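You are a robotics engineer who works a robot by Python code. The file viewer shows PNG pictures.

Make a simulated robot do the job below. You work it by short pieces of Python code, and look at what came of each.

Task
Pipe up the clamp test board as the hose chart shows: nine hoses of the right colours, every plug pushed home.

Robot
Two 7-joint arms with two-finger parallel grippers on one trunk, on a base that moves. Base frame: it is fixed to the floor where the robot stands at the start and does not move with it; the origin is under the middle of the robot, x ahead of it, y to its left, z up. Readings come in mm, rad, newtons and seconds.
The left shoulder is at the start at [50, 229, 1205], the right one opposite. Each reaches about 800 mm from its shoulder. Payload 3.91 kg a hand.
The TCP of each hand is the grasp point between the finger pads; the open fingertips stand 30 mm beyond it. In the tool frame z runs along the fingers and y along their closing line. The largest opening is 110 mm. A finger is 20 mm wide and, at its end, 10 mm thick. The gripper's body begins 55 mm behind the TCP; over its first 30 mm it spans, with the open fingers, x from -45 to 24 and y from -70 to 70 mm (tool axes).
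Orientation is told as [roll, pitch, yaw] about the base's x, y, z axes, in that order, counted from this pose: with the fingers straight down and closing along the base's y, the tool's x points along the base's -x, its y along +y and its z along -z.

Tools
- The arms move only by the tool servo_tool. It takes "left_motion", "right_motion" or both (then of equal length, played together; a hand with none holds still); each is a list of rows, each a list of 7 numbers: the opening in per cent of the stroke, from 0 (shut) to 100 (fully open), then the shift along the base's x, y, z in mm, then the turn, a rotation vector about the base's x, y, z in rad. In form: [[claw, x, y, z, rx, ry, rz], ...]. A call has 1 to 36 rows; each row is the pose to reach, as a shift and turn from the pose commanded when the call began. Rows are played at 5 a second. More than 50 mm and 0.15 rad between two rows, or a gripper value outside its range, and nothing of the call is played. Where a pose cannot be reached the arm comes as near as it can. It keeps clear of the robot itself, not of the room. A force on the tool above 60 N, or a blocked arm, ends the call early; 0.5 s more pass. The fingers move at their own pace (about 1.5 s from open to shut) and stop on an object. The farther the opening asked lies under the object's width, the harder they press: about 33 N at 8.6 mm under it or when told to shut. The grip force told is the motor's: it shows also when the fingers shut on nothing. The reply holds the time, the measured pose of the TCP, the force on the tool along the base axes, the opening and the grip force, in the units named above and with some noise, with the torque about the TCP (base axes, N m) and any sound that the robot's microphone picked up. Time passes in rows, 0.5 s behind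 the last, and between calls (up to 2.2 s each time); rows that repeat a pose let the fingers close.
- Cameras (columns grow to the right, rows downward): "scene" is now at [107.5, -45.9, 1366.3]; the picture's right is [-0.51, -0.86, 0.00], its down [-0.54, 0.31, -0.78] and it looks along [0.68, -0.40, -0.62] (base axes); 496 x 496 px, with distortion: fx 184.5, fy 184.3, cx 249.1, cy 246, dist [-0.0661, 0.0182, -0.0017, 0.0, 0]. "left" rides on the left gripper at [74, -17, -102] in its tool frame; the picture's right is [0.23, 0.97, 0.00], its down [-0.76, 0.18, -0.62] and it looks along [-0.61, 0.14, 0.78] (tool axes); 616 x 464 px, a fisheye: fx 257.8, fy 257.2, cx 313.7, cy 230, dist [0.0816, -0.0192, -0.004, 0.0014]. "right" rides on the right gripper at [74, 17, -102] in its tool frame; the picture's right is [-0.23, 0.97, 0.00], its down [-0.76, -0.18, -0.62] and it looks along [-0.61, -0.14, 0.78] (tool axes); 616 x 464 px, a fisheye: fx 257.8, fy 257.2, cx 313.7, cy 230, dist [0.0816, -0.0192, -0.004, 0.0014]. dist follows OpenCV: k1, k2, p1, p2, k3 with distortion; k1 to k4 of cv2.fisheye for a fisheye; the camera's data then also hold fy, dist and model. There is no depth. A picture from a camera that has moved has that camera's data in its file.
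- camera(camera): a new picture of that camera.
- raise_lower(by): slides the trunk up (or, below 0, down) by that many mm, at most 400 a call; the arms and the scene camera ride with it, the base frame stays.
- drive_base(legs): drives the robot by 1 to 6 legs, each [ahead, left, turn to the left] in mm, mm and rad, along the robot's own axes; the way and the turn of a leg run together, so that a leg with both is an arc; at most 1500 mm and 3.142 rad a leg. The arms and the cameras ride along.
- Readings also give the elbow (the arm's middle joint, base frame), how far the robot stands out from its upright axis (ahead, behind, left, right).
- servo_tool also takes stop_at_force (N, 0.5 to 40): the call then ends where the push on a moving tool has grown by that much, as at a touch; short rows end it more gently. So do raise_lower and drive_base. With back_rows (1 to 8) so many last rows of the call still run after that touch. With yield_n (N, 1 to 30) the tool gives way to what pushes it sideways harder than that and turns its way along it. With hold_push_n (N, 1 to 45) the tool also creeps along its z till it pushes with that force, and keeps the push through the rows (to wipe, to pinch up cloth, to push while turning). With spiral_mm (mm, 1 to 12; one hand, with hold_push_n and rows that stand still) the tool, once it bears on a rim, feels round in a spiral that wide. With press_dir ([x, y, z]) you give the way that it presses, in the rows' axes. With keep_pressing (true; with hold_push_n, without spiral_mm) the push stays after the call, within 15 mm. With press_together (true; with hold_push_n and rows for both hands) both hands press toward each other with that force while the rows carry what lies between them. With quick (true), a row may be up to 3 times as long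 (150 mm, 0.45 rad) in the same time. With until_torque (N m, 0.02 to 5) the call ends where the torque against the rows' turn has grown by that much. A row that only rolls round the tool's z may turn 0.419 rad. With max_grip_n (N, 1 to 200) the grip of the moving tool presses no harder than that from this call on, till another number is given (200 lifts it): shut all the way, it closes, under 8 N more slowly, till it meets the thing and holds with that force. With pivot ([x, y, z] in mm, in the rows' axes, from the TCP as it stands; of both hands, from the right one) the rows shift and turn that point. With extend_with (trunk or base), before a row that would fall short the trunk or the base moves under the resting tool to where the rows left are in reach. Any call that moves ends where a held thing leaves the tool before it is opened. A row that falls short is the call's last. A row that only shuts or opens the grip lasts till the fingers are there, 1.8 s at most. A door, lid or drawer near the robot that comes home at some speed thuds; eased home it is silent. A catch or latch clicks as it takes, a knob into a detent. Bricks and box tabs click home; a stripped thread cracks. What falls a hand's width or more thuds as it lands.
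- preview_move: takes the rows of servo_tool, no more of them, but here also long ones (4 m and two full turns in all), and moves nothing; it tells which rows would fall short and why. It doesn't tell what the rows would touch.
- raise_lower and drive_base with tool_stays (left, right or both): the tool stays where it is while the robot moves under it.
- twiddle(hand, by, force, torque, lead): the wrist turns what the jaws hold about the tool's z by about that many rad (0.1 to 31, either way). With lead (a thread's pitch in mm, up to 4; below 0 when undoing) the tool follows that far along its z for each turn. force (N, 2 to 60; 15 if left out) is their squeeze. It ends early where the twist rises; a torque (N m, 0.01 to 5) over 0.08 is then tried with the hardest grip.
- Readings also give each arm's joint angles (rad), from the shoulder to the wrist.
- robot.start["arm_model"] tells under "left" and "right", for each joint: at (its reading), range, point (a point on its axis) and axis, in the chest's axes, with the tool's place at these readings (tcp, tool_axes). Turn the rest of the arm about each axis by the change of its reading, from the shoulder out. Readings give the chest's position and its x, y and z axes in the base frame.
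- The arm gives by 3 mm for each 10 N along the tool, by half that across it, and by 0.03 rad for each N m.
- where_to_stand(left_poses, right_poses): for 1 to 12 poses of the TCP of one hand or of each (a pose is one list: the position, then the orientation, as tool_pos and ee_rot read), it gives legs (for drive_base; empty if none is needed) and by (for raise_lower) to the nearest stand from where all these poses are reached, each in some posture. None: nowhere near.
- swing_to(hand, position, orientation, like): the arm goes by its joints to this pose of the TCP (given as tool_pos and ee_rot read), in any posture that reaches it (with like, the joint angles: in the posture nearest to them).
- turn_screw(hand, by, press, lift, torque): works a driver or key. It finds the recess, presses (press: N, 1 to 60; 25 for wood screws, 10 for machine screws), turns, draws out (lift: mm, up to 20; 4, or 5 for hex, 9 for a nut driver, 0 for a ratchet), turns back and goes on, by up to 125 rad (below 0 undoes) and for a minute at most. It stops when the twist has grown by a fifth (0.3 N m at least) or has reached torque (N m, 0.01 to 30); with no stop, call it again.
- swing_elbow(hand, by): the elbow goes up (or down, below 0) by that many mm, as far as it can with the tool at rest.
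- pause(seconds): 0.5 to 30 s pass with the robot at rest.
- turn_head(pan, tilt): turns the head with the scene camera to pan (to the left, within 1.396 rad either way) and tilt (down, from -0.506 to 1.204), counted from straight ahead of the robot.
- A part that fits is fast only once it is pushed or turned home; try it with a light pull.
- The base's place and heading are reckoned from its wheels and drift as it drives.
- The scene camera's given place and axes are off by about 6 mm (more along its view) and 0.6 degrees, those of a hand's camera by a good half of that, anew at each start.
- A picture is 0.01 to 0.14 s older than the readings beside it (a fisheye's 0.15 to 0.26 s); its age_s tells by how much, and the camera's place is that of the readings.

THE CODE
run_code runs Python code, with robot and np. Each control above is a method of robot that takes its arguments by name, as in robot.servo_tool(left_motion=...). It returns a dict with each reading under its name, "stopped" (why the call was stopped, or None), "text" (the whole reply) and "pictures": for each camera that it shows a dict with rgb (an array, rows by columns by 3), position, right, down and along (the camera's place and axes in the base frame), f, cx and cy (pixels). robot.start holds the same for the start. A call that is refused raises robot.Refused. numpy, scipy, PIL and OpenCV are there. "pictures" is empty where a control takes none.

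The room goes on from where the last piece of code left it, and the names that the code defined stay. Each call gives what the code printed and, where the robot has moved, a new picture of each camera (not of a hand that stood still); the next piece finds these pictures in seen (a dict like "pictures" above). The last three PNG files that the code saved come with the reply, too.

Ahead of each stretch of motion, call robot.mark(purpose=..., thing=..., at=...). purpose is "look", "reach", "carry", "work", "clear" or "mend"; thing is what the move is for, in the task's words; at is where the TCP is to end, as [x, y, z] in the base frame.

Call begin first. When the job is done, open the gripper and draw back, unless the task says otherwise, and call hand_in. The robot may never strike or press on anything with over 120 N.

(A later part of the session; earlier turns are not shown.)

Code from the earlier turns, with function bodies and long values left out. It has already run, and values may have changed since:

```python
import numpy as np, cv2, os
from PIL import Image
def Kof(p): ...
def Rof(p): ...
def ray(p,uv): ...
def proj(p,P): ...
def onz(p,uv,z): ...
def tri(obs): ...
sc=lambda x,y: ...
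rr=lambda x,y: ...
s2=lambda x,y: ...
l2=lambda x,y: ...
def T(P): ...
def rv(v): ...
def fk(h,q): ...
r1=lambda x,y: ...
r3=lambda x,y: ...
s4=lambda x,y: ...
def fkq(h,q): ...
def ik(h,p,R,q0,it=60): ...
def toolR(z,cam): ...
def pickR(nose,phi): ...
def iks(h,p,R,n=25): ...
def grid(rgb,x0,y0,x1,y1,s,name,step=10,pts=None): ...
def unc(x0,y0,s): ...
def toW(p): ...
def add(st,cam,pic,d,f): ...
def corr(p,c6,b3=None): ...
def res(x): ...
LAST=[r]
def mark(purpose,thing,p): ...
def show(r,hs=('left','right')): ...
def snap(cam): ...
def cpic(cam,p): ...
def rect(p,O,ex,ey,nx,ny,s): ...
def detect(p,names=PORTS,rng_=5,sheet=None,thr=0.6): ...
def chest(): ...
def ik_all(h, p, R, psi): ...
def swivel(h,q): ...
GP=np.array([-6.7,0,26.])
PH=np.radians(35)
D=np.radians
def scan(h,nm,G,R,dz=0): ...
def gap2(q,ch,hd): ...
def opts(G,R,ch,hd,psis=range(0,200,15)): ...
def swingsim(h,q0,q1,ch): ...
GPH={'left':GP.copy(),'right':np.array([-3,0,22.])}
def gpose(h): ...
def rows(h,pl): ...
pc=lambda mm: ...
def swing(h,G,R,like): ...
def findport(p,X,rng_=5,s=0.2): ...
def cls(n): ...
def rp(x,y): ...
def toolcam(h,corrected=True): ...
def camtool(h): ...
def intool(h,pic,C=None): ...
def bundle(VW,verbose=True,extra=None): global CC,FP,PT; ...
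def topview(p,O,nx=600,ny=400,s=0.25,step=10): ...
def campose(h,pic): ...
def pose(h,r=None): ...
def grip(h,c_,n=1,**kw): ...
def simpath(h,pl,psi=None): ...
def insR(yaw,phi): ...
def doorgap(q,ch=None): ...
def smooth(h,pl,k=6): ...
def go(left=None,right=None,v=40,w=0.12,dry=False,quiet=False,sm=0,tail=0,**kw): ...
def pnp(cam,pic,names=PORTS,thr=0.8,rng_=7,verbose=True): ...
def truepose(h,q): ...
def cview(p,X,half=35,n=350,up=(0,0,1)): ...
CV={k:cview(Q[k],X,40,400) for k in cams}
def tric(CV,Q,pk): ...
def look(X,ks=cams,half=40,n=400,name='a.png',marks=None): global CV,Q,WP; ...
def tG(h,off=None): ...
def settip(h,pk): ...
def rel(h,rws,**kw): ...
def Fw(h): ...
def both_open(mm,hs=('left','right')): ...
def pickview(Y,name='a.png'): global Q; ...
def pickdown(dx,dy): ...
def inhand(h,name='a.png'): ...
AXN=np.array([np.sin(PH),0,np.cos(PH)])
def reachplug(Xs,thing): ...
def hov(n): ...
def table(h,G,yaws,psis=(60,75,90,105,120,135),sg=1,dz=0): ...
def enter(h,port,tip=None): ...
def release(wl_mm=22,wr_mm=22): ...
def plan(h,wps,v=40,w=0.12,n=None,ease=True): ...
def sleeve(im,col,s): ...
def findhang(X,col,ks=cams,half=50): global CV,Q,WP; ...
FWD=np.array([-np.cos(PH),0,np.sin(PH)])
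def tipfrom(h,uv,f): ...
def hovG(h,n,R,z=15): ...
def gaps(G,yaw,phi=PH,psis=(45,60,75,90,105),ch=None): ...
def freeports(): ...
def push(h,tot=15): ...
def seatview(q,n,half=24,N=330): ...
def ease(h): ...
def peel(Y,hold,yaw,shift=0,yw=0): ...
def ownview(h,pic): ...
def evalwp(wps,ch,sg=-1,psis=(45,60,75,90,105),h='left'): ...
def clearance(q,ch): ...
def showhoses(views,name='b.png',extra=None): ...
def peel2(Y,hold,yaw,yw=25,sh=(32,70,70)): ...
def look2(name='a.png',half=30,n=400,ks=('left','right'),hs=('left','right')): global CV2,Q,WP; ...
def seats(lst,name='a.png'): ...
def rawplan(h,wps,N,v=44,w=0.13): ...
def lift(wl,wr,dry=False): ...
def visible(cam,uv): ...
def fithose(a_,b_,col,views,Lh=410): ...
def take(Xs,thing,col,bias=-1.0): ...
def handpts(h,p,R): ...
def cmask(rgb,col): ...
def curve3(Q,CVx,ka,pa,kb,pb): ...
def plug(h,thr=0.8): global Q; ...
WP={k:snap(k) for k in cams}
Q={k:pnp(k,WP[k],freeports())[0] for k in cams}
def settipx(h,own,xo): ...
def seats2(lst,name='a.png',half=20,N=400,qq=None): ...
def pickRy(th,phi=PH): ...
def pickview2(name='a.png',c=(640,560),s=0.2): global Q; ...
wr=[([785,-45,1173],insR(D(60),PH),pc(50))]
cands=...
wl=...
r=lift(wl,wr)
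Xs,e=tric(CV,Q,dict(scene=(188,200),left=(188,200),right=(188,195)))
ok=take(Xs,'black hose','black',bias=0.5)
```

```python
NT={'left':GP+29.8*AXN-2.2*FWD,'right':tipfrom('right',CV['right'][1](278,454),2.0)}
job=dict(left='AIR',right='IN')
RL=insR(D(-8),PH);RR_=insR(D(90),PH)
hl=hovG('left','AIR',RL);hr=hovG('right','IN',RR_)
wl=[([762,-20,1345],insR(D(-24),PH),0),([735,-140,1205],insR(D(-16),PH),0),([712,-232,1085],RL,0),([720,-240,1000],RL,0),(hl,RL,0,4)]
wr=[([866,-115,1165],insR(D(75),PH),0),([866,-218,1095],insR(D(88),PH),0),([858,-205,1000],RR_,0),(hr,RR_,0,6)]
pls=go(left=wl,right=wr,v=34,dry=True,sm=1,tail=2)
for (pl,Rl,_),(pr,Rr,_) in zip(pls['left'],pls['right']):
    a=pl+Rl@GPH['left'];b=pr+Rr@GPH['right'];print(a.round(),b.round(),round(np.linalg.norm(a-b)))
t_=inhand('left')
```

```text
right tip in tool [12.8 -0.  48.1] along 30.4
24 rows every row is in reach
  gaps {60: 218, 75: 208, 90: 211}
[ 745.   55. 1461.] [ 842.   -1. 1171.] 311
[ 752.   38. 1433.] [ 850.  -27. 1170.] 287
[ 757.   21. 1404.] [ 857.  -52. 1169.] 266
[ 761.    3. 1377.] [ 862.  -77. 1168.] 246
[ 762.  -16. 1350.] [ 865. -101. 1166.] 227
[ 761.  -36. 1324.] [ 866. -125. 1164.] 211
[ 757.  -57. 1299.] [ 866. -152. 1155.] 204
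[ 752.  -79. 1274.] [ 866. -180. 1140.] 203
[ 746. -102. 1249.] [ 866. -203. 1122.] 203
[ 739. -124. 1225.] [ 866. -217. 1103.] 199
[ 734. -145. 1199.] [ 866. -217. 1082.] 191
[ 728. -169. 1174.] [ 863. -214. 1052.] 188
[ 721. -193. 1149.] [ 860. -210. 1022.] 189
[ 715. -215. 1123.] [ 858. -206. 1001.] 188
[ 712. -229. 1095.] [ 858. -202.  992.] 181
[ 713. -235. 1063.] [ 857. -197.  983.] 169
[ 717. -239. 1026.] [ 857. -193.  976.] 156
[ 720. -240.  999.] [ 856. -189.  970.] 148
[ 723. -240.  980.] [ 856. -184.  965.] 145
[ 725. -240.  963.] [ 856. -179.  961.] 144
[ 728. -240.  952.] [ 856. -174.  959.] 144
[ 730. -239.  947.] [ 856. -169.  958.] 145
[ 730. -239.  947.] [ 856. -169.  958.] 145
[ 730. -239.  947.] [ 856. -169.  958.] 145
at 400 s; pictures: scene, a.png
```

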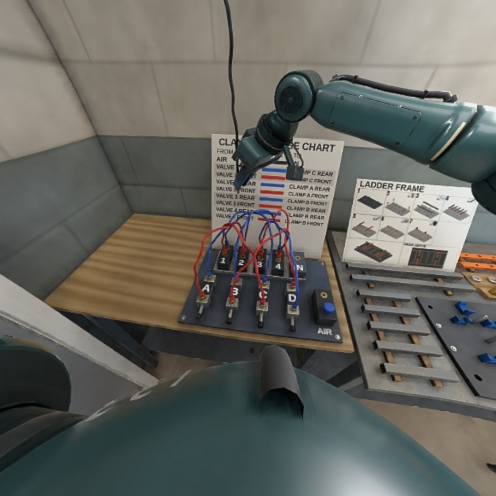

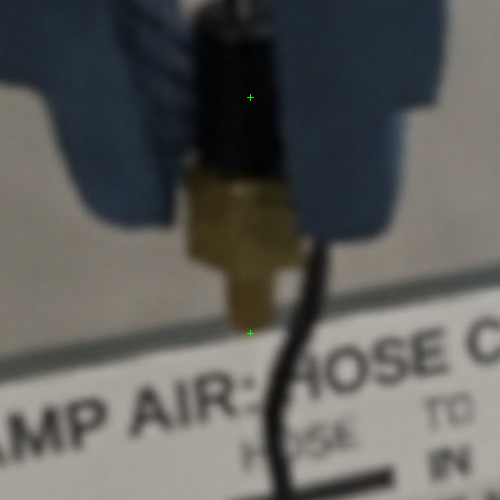

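```python
mark('carry','black hose AIR to IN',hl-RL@GPH['left'])
r=go(left=wl,right=wr,v=34,sm=1,tail=2)
look2(n=450)
```

```text
t 405.3 stopped: None chest [ 292.9  -68.4 1196.2]
  left [ 712.4 -236.7  963.5] z [ 0.567 -0.082 -0.819] x [-0.811  0.117 -0.573] F [-1.2 -0.3 -0.7] M [ 0.01 -0.   -0.01] w 12.1 33.1 elb [ 630.   53. 1239.] q [1.749, -0.293, -1.965, 1.525, 1.126, -1.236, 1.847]
  right [ 855.8 -182.9  975.4] z [-0.002  0.573 -0.82 ] x [ 0.001 -0.82  -0.573] F [1.  0.4 0.6] M [-0.01  0.01  0.01] w 12.0 32.9 elb [ 602. -457. 1152.] q [1.403, 0.606, -1.497, 1.257, 1.969, -1.164, -1.049]
  >> left joints allow a turn about the tool's z of: [4.887, -1.92]
  >> right joints allow a turn about the tool's z of: [4.363, -1.92]
   left G [ 732.6 -239.6  946. ] aim [ 729.8 -239.1  946.6] psi 64
   right G [ 855.8 -167.8  959.1] aim [ 855.8 -168.8  957.7] psi 94
   doorgap 312
left 1 rings rms 0.01 shift [0.5 0.2 0.6] rot [-0.5  0.   0. ]
right 2 rings rms 0.04 shift [-0.3 -1.3  0.3] rot [-0.7  2.9 -3.9]
left tip [ 730.9 -239.1  916.9] port [ 727.6 -238.8  901.8]
right tip [ 855.2 -167.   929.2] port [ 855.8 -166.8  912.3]
at 406 s; pictures: scene, right, left, a.png
```

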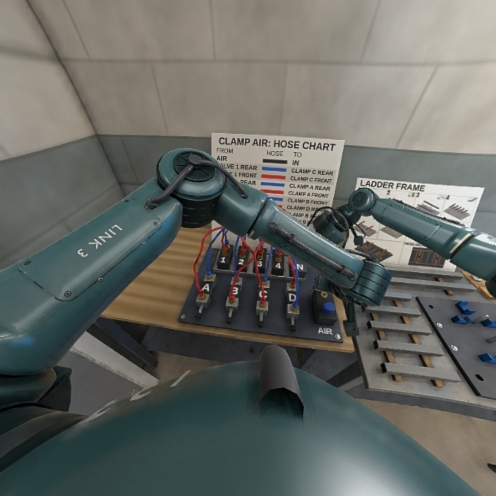

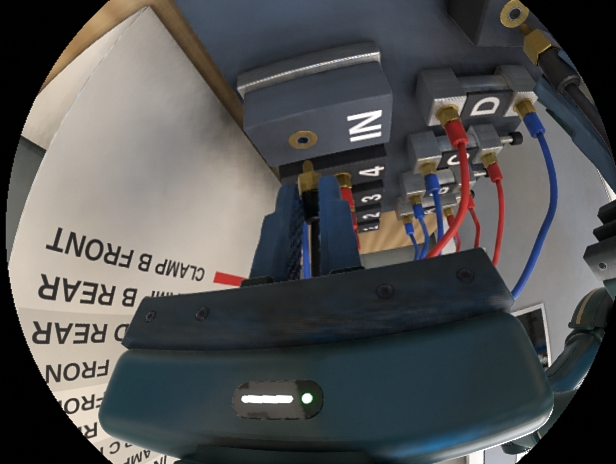

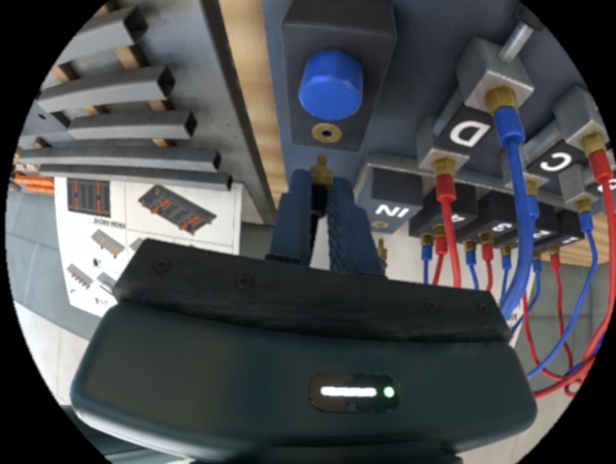

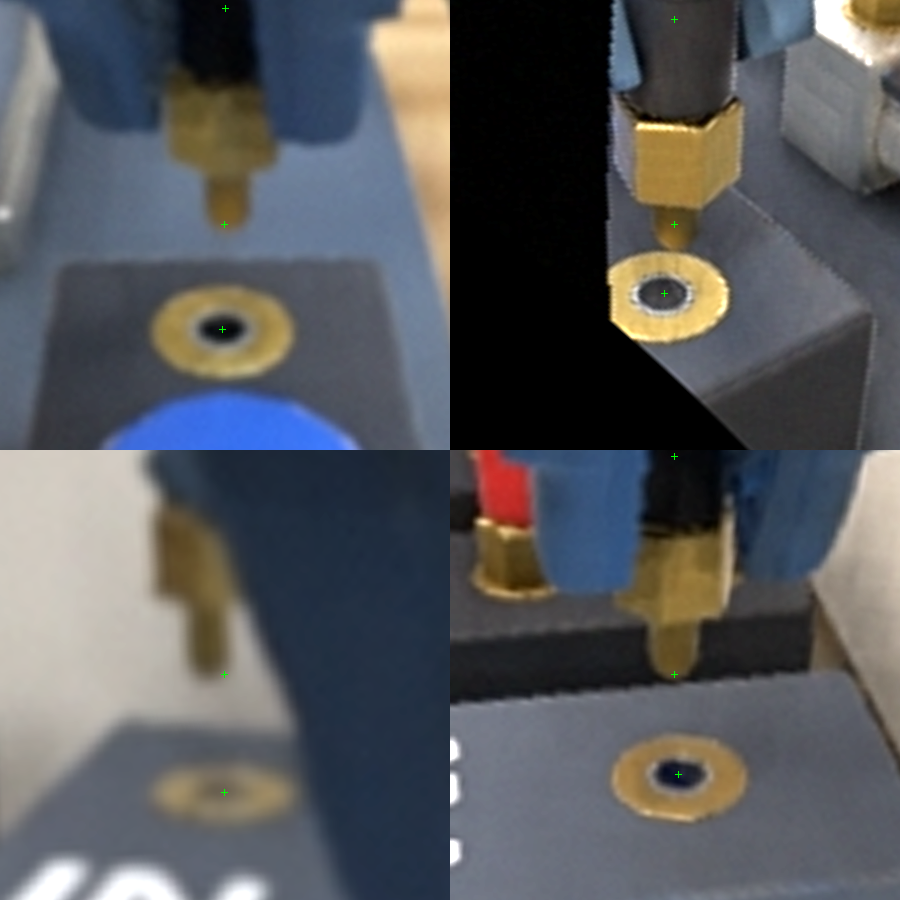

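```python
X=settip('left',dict(left=(227,225),right=(225,239)))
X=settip('right',dict(left=(207,226),right=(224,222)))
for h in NT: print(h,'along',(NT[h]-GPH[h])@AXN,'f',(NT[h]-GPH[h])@FWD)
okr=plug('right');print(okr)
if okr: okl=plug('left');print(okl)
```

```text
tip [ 732.4 -239.7  915.8] [array([-0.3, -0.2]), array([-0.1,  0.4])] in tool [11.6 -0.4 50.9] was [12.2  0.  49.1]
tip [ 855.5 -164.6  928.5] [array([-0.1, -0.3]), array([0. , 0.5])] in tool [11.3 -0.3 50. ] was [12.8 -0.  48.1]
left along 30.93091447474549 f -0.7231812173443293
right along 31.144351405711983 f 4.3488427108160455
right 2 rings rms 0.04 shift [-0.3 -1.3  0.3] rot [-0.7  2.9 -3.9]
right t 407.1 G [ 856.  -169.4  939.3] F [-0.1  0.4  4.6] w 12.0 | None []
depth by reading 3.7
right 1 rings rms 0.01 shift [-0.4 -1.3 -0.5] rot [ 0.6  0.4 -0.3]
  tip off by [ 0.   0.5 -4.8]
right t 408.7 G [ 856.8 -169.2  931.3] F [-2.4  0.1 14.2] w 12.0 | None ['heard: snap']
right t 409.1 G [ 855.9 -170.8  931.6] F [-2.8  1.9  7.1] w 12.0 | None []
True
left 1 rings rms 0.0 shift [0.2 0.4 0.3] rot [-0.3  0.2  0.1]
left t 410.7 G [ 726.9 -239.6  928.8] F [1.  1.3 1.6] w 12.2 | None []
depth by reading 3.7
left t 412.5 G [ 727.9 -240.3  920. ] F [-1.5  2.  18. ] w 12.1 | None ['heard: snap']
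left t 413.0 G [ 727.5 -238.7  921.4] F [0.9 1.7 0.6] w 12.1 | None []
True
at 413 s; pictures: scene, right, left
```

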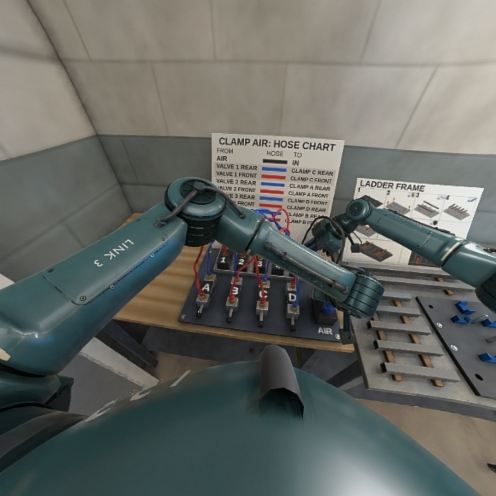

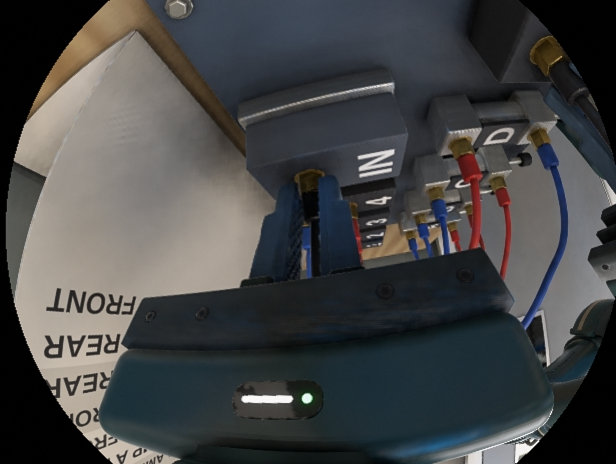

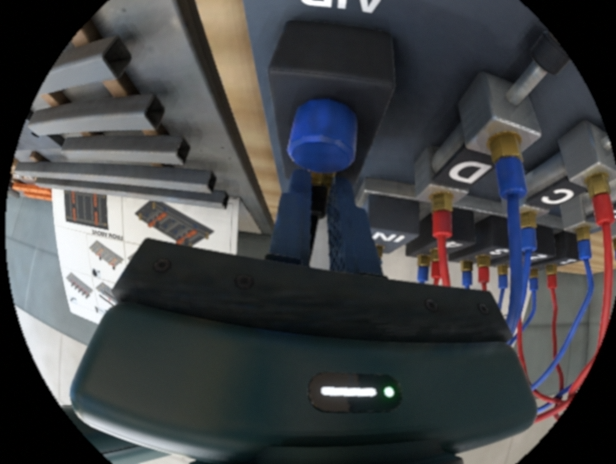

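```python
seats2([('right','IN'),('right','AIR'),('left','AIR'),('right','Dr'),('left','v4f'),('left','v4r'),('left','v3f'),('left','v3r'),('left','v2f'),('left','v2r'),('left','v1f'),('left','v1r')])
```

```text
IN right [346. 219.  40.] ring-sleeve 126.9 px/mm 9.4 dist 160
AIR right [348. 225.  54.] ring-sleeve 123.0 px/mm 8.9 dist 155
AIR left [346. 220.  43.] ring-sleeve 126.2 px/mm 9.3 dist 162
Dr right [344. 218.  42.] ring-sleeve 126.6 px/mm 9.4 dist 205
v4f left [331. 203.  20.] ring-sleeve 127.9 px/mm 10.0 dist 293
v4r left [329. 202.  19.] ring-sleeve 127.5 px/mm 10.0 dist 324
v3f left [329. 202.  19.] ring-sleeve 127.5 px/mm 10.0 dist 325
v3r left [328. 201.  18.] ring-sleeve 127.1 px/mm 10.1 dist 352
v2f left [327. 200.  18.] ring-sleeve 126.9 px/mm 10.1 dist 363
v2r left [326. 199.  17.] ring-sleeve 126.6 px/mm 10.1 dist 388
v1f left [325. 199.  17.] ring-sleeve 126.4 px/mm 10.1 dist 407
v1r left [325. 198.  16.] ring-sleeve 126.1 px/mm 10.1 dist 429
at 413 s; pictures: a.png
```

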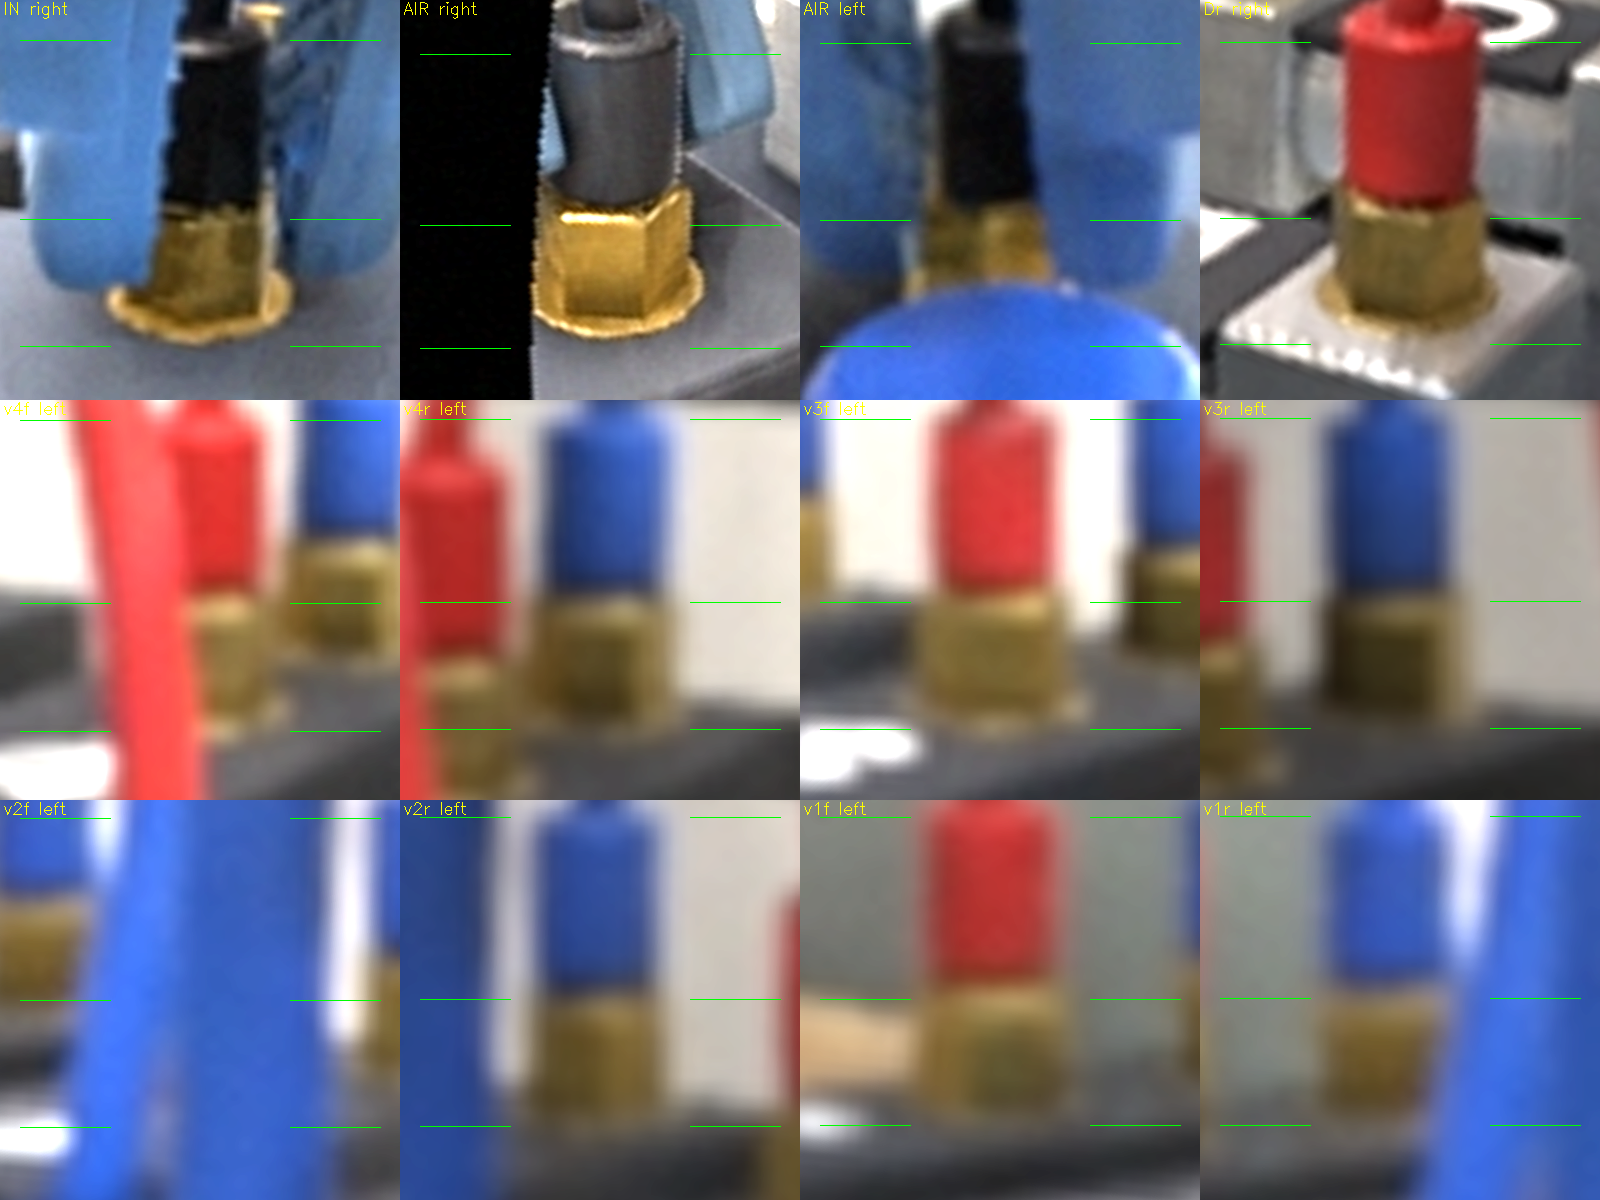

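```python
mark('work','plug into AIR',pose('left')[0]-[0,0,1])
r=rel('left',[(0,[0,0,-3]),(0,[0,0,-6]),(0,[0,0,-8]),(0,[0,0,-8]),(0,[0,0,-3])],stop_at_force=28)
mark('clear','black hose AIR to IN',pose('left')[0])
release(26,26)
seats2([('right','IN'),('right','AIR'),('left','AIR'),('right','Df')])
```

```text
left t 414.3 G [ 726.8 -239.6  921.3] F [0.4 0.4 9.3] w 12.1 | None []
open 25.8 26.2 None [-0.3  0.2  0.1] [-0.5 -0.5 -0.3]
IN right [346. 219.  41.] ring-sleeve 126.8 px/mm 9.4 dist 161
AIR right [348. 225.  55.] ring-sleeve 122.9 px/mm 8.9 dist 156
AIR left [346. 219.  42.] ring-sleeve 126.5 px/mm 9.4 dist 163
Df right [340. 213.  34.] ring-sleeve 127.7 px/mm 9.7 dist 245
at 416 s; pictures: scene, right, left, a.png
```

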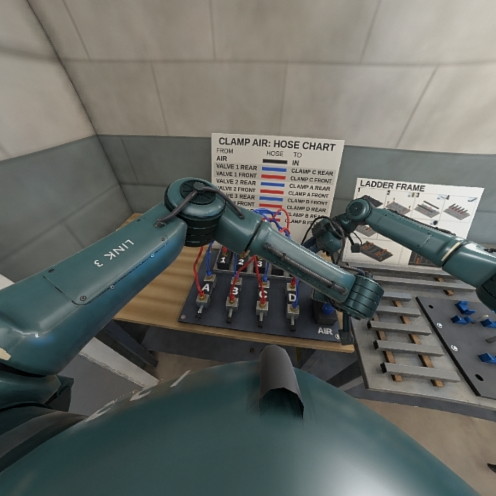

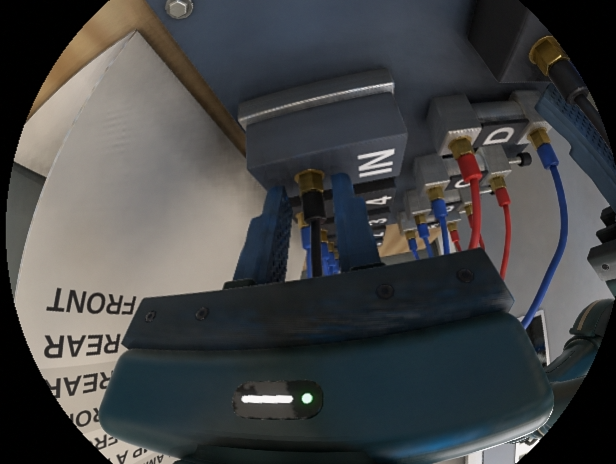

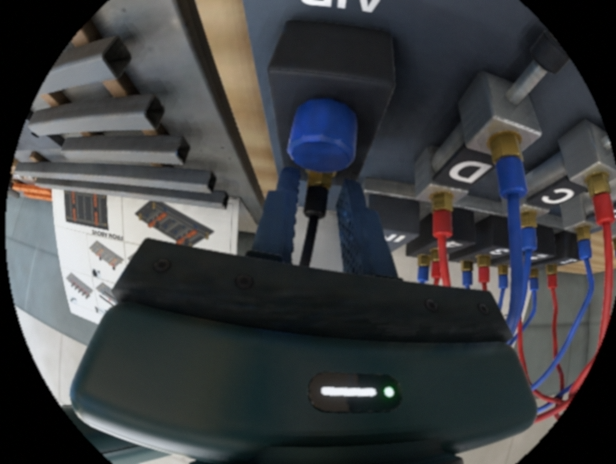

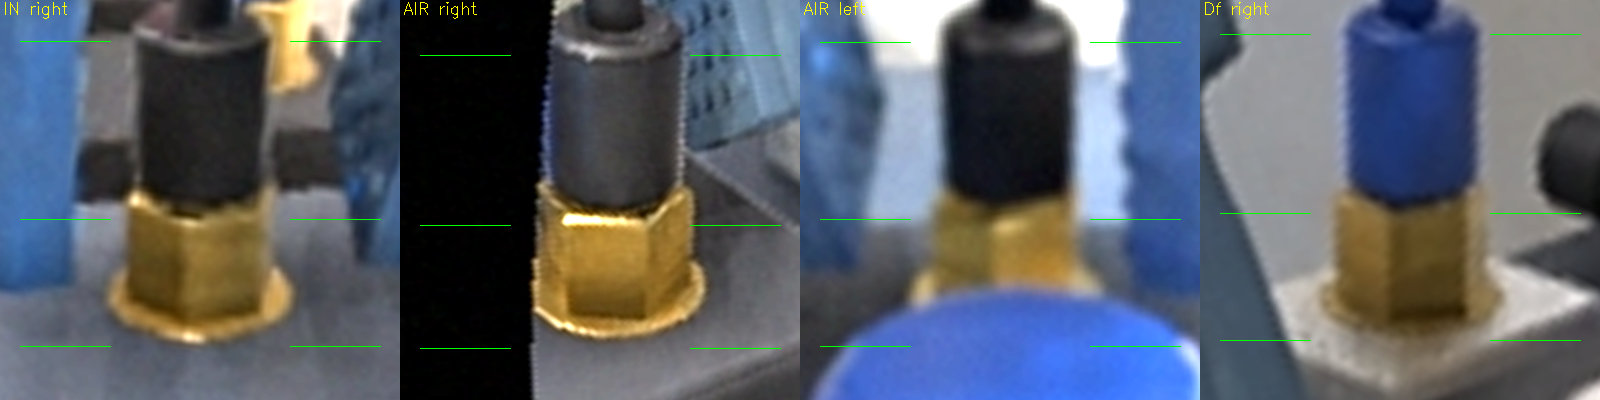

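```python
qs=cpic('scene',snap('scene'));CS=cview(qs,np.array([800,-230,1060.]),190,900);im=CS[0].copy()
for h in ('left','right'):
    p,R=pose(h)
    for z in (-55,-85):
        cs=[p+R@np.array([x,y,z]) for x,y in ((-45,-70),(-45,70),(24,70),(24,-70))]
        cv2.polylines(im,[np.round([CS[2](c) for c in cs]).astype(np.int32)],True,(0,255,0),1)
im=np.clip(255*(im/255.)**0.7,0,255).astype(np.uint8)
Image.fromarray(im).save('a.png')
```

```text
at 416 s; pictures: a.png
```

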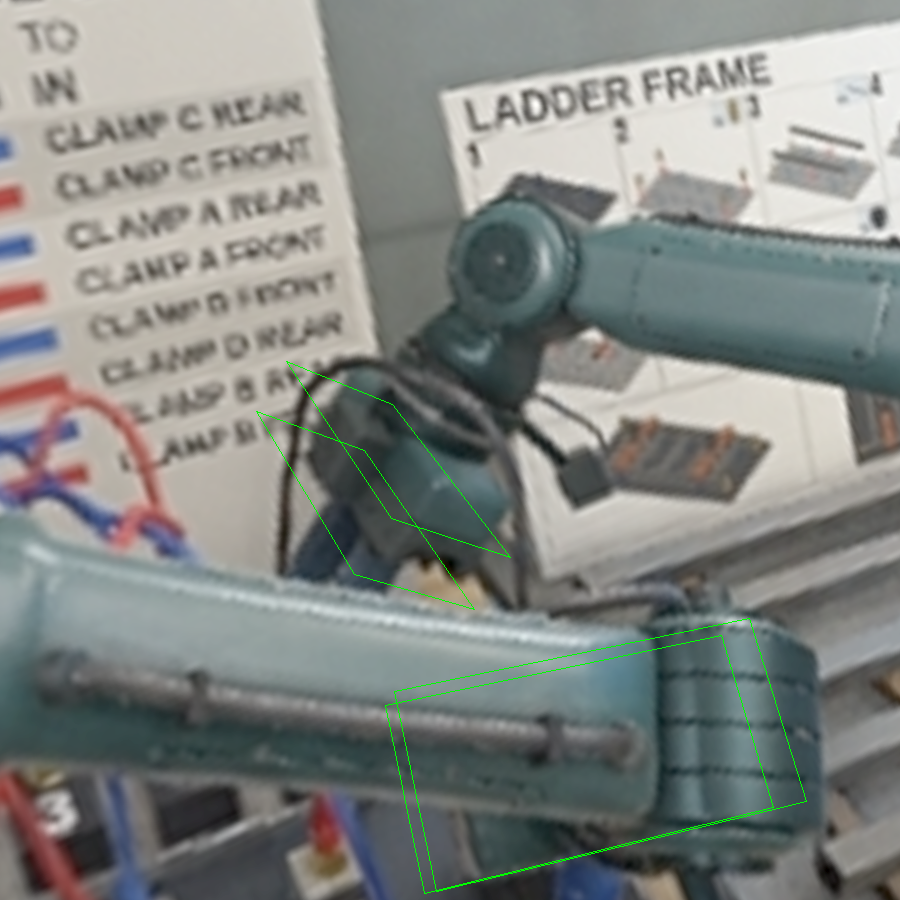

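```python
ql=cpic('left',snap('left'))
def lp(q,uv): return (q,np.array(uv,float))
print('ladder chart bottom-left',tri([lp(qs,(344,263)),lp(ql,(246,200))]))
print('ladder chart top-left',tri([lp(qs,(358,178)),lp(ql,(244,262))]))
Gl,Rl=gpose('left');Gr,Rr=gpose('right');R90=insR(D(90),PH)
wl=[(Gl-62*Rl[:,2],RL,pc(26),4),([650,-190,1030],insR(D(-10),D(28)),pc(30)),([632,-10,1020],insR(D(-6),D(18)),pc(34),4)]
wr=[(Gr+[0,-38,40],R90,pc(26),4),([852,-262,1040],R90,pc(30)),([820,-320,1180],insR(D(78),D(30)),pc(34))]
evalwp(wl,chest());evalwp(wr,chest(),h='right')
pls=go(left=wl,right=wr,v=30,dry=True,sm=1,tail=2)
```

```text
ladder chart bottom-left (array([ 891.1497, -336.4185,  869.84  ]), [array([-2.3,  0.3]), array([-5.8,  1.5])])
ladder chart top-left (array([1581.4861, -530.2709,  897.477 ]), [array([-9. ,  3.9]), array([-11.9,   6. ])])
   [ 691. -234.  972.]  311( 1.4 -1.1)  311( 1.2 -1.3)  311( 1.1 -1.5)  311( 0.9 -1.6)  311( 0.7 -1.8)
   [ 650 -190 1030]  311( 1.6 -1.1)  310( 1.4 -1.3)  308( 1.3 -1.5)  308( 1.1 -1.7)  309( 1.0 -1.9)
   [ 632  -10 1020]  256( 1.6 -0.9)  233( 1.5 -1.2)  222( 1.4 -1.4)  223( 1.4 -1.7)  231( 1.2 -1.9)
   [ 856. -207.  972.]        -         ok ( 2.6 -1.0)  ok ( 2.3 -1.1)  ok ( 2.1 -1.2)  ok ( 1.8 -1.3)
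   [ 852 -262 1040]        -         ok ( 2.7 -1.1)  ok ( 2.4 -1.2)  ok ( 2.1 -1.3)  ok ( 1.9 -1.5)
   [ 820 -320 1180]        -         ok ( 2.7 -1.3)  ok ( 2.4 -1.4)  ok ( 2.2 -1.5)  ok ( 2.0 -1.6)
15 rows every row is in reach
  gaps {60: 233, 75: 222, 90: 223}
at 416 s; pictures: scene
```

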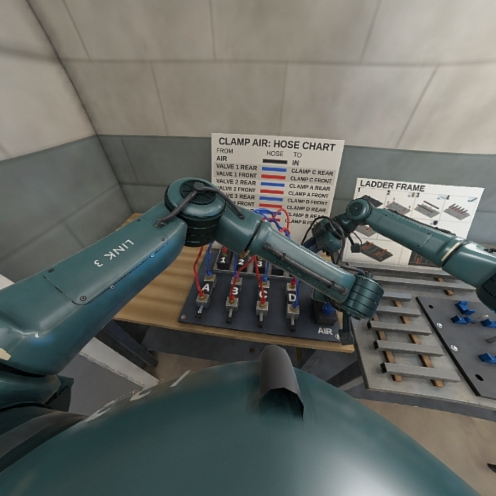

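```python
def onz(q,uv,z):
    d=ray(q,np.array(uv,float));return q['position']+d*(z-q['position'][2])/d[2]
print('foot left (scene)',onz(qs,(344,263),853).round(),'foot right (left cam)',onz(ql,(55,188),853).round())
print('top right',tri([lp(qs,(485,187)),lp(ql,(70,314))]))
Xt=tri([lp(qs,(485,187)),lp(ql,(70,314))])[0]
print('top left',onz(qs,(358,178),Xt[2]).round())
```

```text
foot left (scene) [ 911. -355.  853.] foot right (left cam) [ 989. -839.  853.]
top right (array([1066.269 , -758.1544, 1121.485 ]), [array([0.1, 0. ]), array([0.1, 0. ])])
top left [1048. -339. 1121.]
at 416 s; pictures: none, as the robot has not moved
```

```python
mark('clear','black hose AIR to IN',np.array(wl[-1][0])-wl[-1][1]@GP)
r=go(left=wl,right=wr,v=30,sm=1,tail=2)
qq={k:cpic(k,snap(k)) for k in ('left','right')}
seats2([('left',n) for n in ['Af','Bf','Cf','Df','Ar','Br','Cr','Dr']],'a.png',qq=qq)
seats2([('left',n) for n in ['v1f','v2f','v3f','v4f','v1r','v2r','v3r','v4r']],'b.png',qq=qq)
```

```text
t 419.4 stopped: None chest [ 292.8  -68.9 1201. ]
  left [ 618.7   -7.8 1037. ] z [ 0.293 -0.028 -0.956] x [-0.95   0.099 -0.295] F [-0.1 -0.2  0.2] M [ 0.03 -0.02 -0.01] w 33.9 0.0 elb [ 621.  295. 1246.] q [1.744, 0.499, -1.655, 2.342, 1.384, -1.518, 1.754]
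  right [ 818.  -332.7 1194.4] z [ 0.107  0.482 -0.869] x [-0.186 -0.849 -0.494] F [-0.2 -0.6 -0.1] M [-0.01 -0.02  0.02] w 33.9 0.1 elb [ 540. -529. 1242.] q [1.751, 0.922, -1.328, 1.367, 1.997, -1.62, -0.799]
  >> left joints allow a turn about the tool's z of: [4.712, -1.222]
  >> right joints allow a turn about the tool's z of: [4.189, -2.269]
   left G [ 632.7   -9.2 1014.1] aim [ 632  -10 1020] psi 82
   right G [ 820.9 -319.5 1176.8] aim [ 820 -320 1180] psi 104
   doorgap 223
Af left [347. 241. 112.] ring-sleeve 106.1 px/mm 6.9 dist 293
Bf left [344. 246. 132.] ring-sleeve 97.9 px/mm 6.0 dist 269
Cf left [345. 246. 129.] ring-sleeve 99.0 px/mm 6.1 dist 272
Df left [347. 240. 107.] ring-sleeve 107.9 px/mm 7.1 dist 299
Ar left [348. 233.  87.] ring-sleeve 114.9 px/mm 7.8 dist 336
Br left [348. 236.  97.] ring-sleeve 111.7 px/mm 7.5 dist 317
Cr left [348. 236.  96.] ring-sleeve 112.1 px/mm 7.5 dist 319
Dr left [348. 232.  85.] ring-sleeve 115.8 px/mm 7.9 dist 343
v1f left [346. 224.  62.] ring-sleeve 122.2 px/mm 8.8 dist 387
v2f left [346. 225.  65.] ring-sleeve 121.6 px/mm 8.7 dist 378
v3f left [346. 225.  65.] ring-sleeve 121.6 px/mm 8.7 dist 378
v4f left [346. 224.  62.] ring-sleeve 122.2 px/mm 8.8 dist 387
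v1r left [345. 221.  57.] ring-sleeve 123.5 px/mm 9.0 dist 416
v2r left [345. 222.  58.] ring-sleeve 123.1 px/mm 8.9 dist 408
v3r left [345. 222.  58.] ring-sleeve 123.1 px/mm 8.9 dist 408
v4r left [345. 221.  57.] ring-sleeve 123.5 px/mm 9.0 dist 417
at 419 s; pictures: scene, right, left, a.png, b.png
```

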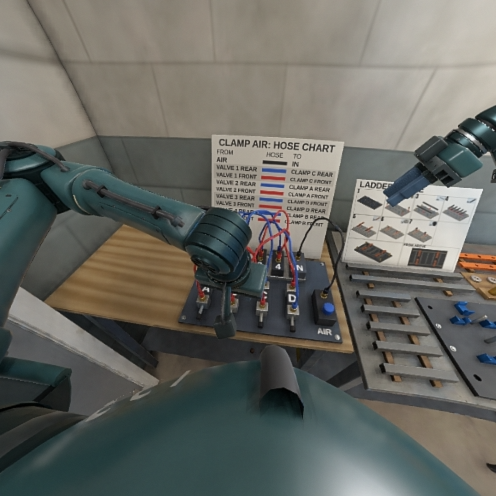

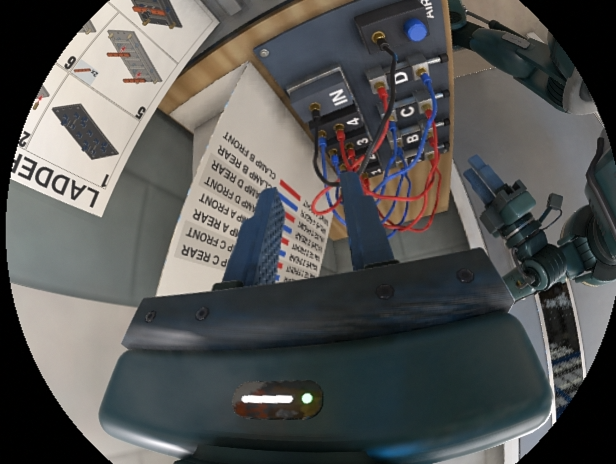

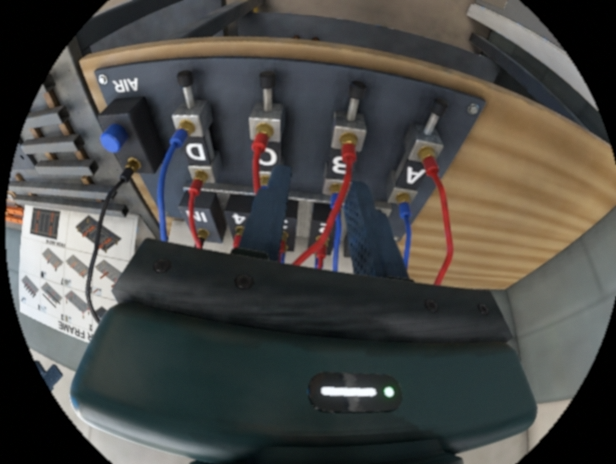

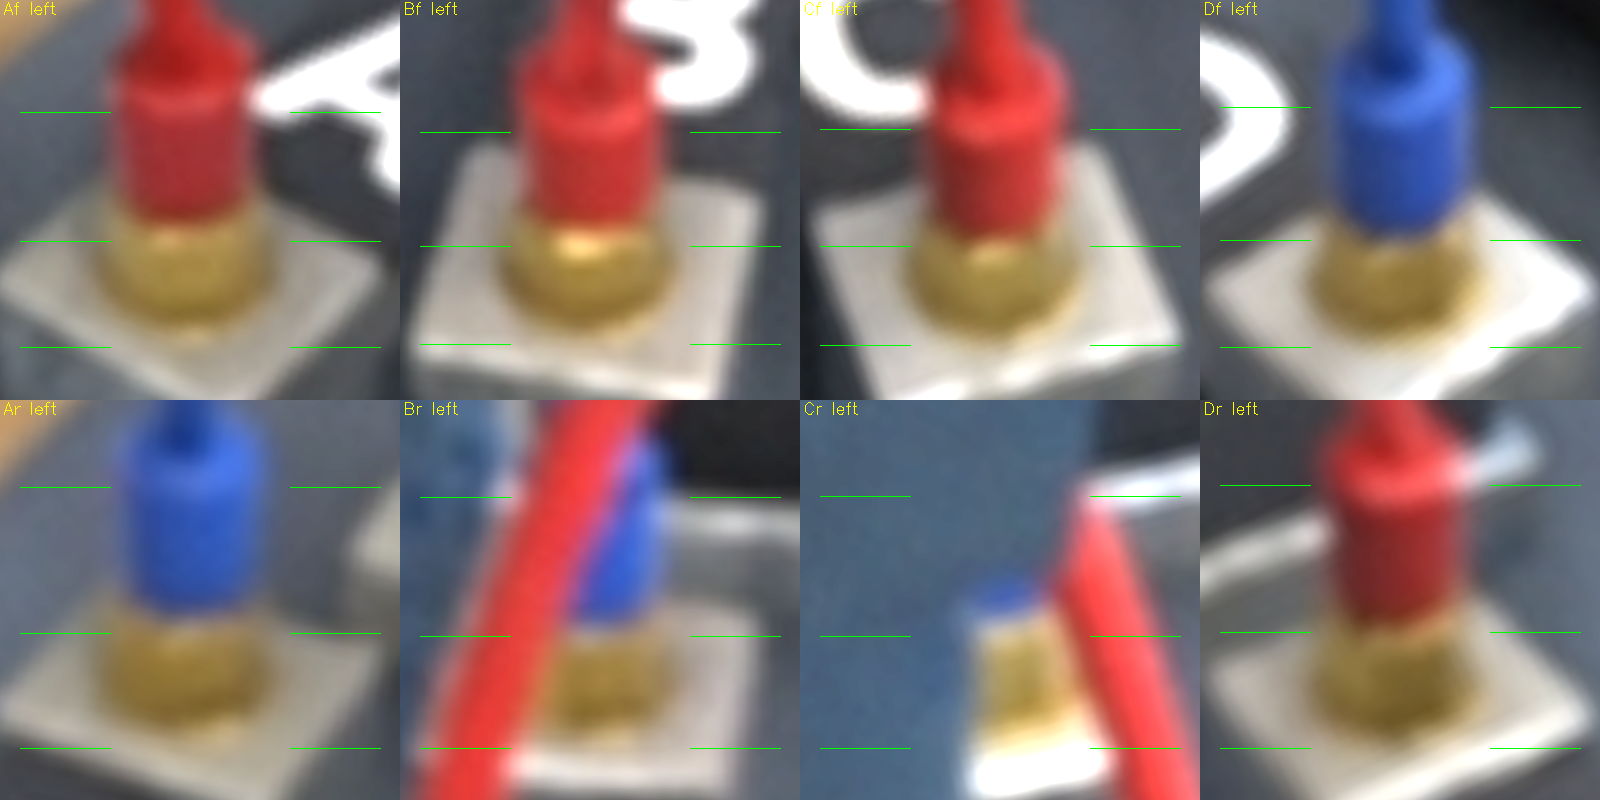

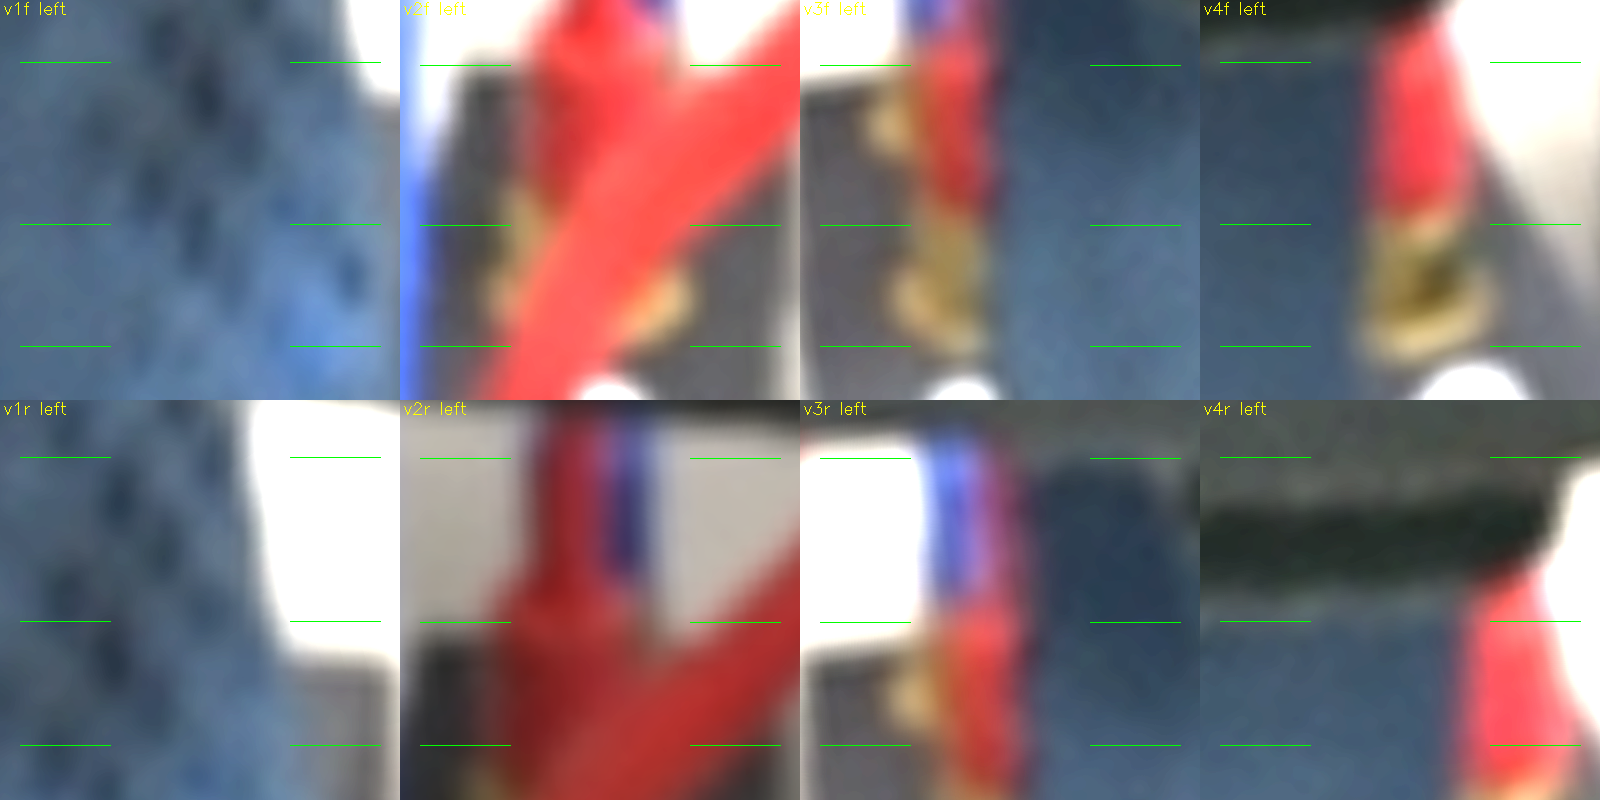

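```python
qh={'left':cpic('left',WP['left']),'right':cpic('right',WP['right'])}
seats2([('left',n) for n in ['v1f','v2f','v3f','v4f','v1r','v2r','v3r','v4r']],'a.png',qq=qh)
qq={k:cpic(k,snap(k)) for k in ('right','scene')}
seats2([('right',n) for n in ['IN','AIR','v4f','v4r','v3f','v3r','v2f','v2r']],'b.png',qq=qq)
```

```text
v1f left [330. 203.  23.] ring-sleeve 127.0 px/mm 9.9 dist 409
v2f left [332. 205.  25.] ring-sleeve 127.4 px/mm 9.9 dist 365
v3f left [334. 207.  27.] ring-sleeve 127.7 px/mm 9.9 dist 327
v4f left [337. 209.  29.] ring-sleeve 127.8 px/mm 9.8 dist 296
v1r left [329. 202.  22.] ring-sleeve 126.8 px/mm 10.0 dist 431
v2r left [331. 204.  23.] ring-sleeve 127.2 px/mm 9.9 dist 390
v3r left [333. 205.  25.] ring-sleeve 127.5 px/mm 9.9 dist 354
v4r left [335. 207.  27.] ring-sleeve 127.7 px/mm 9.9 dist 326
IN right [347. 242. 119.] ring-sleeve 104.8 px/mm 6.7 dist 442
AIR right [341. 250. 152.] ring-sleeve 91.2 px/mm 5.3 dist 404
v4f right [348. 237. 102.] ring-sleeve 111.0 px/mm 7.3 dist 482
v4r right [348. 236. 100.] ring-sleeve 111.7 px/mm 7.4 dist 488
v3f right [348. 233.  88.] ring-sleeve 115.4 px/mm 7.9 dist 526
v3r right [348. 232.  87.] ring-sleeve 115.9 px/mm 7.9 dist 532
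v2f right [347. 229.  78.] ring-sleeve 118.6 px/mm 8.3 dist 572
v2r right [347. 228.  77.] ring-sleeve 118.9 px/mm 8.3 dist 578
at 419 s; pictures: a.png, b.png
```

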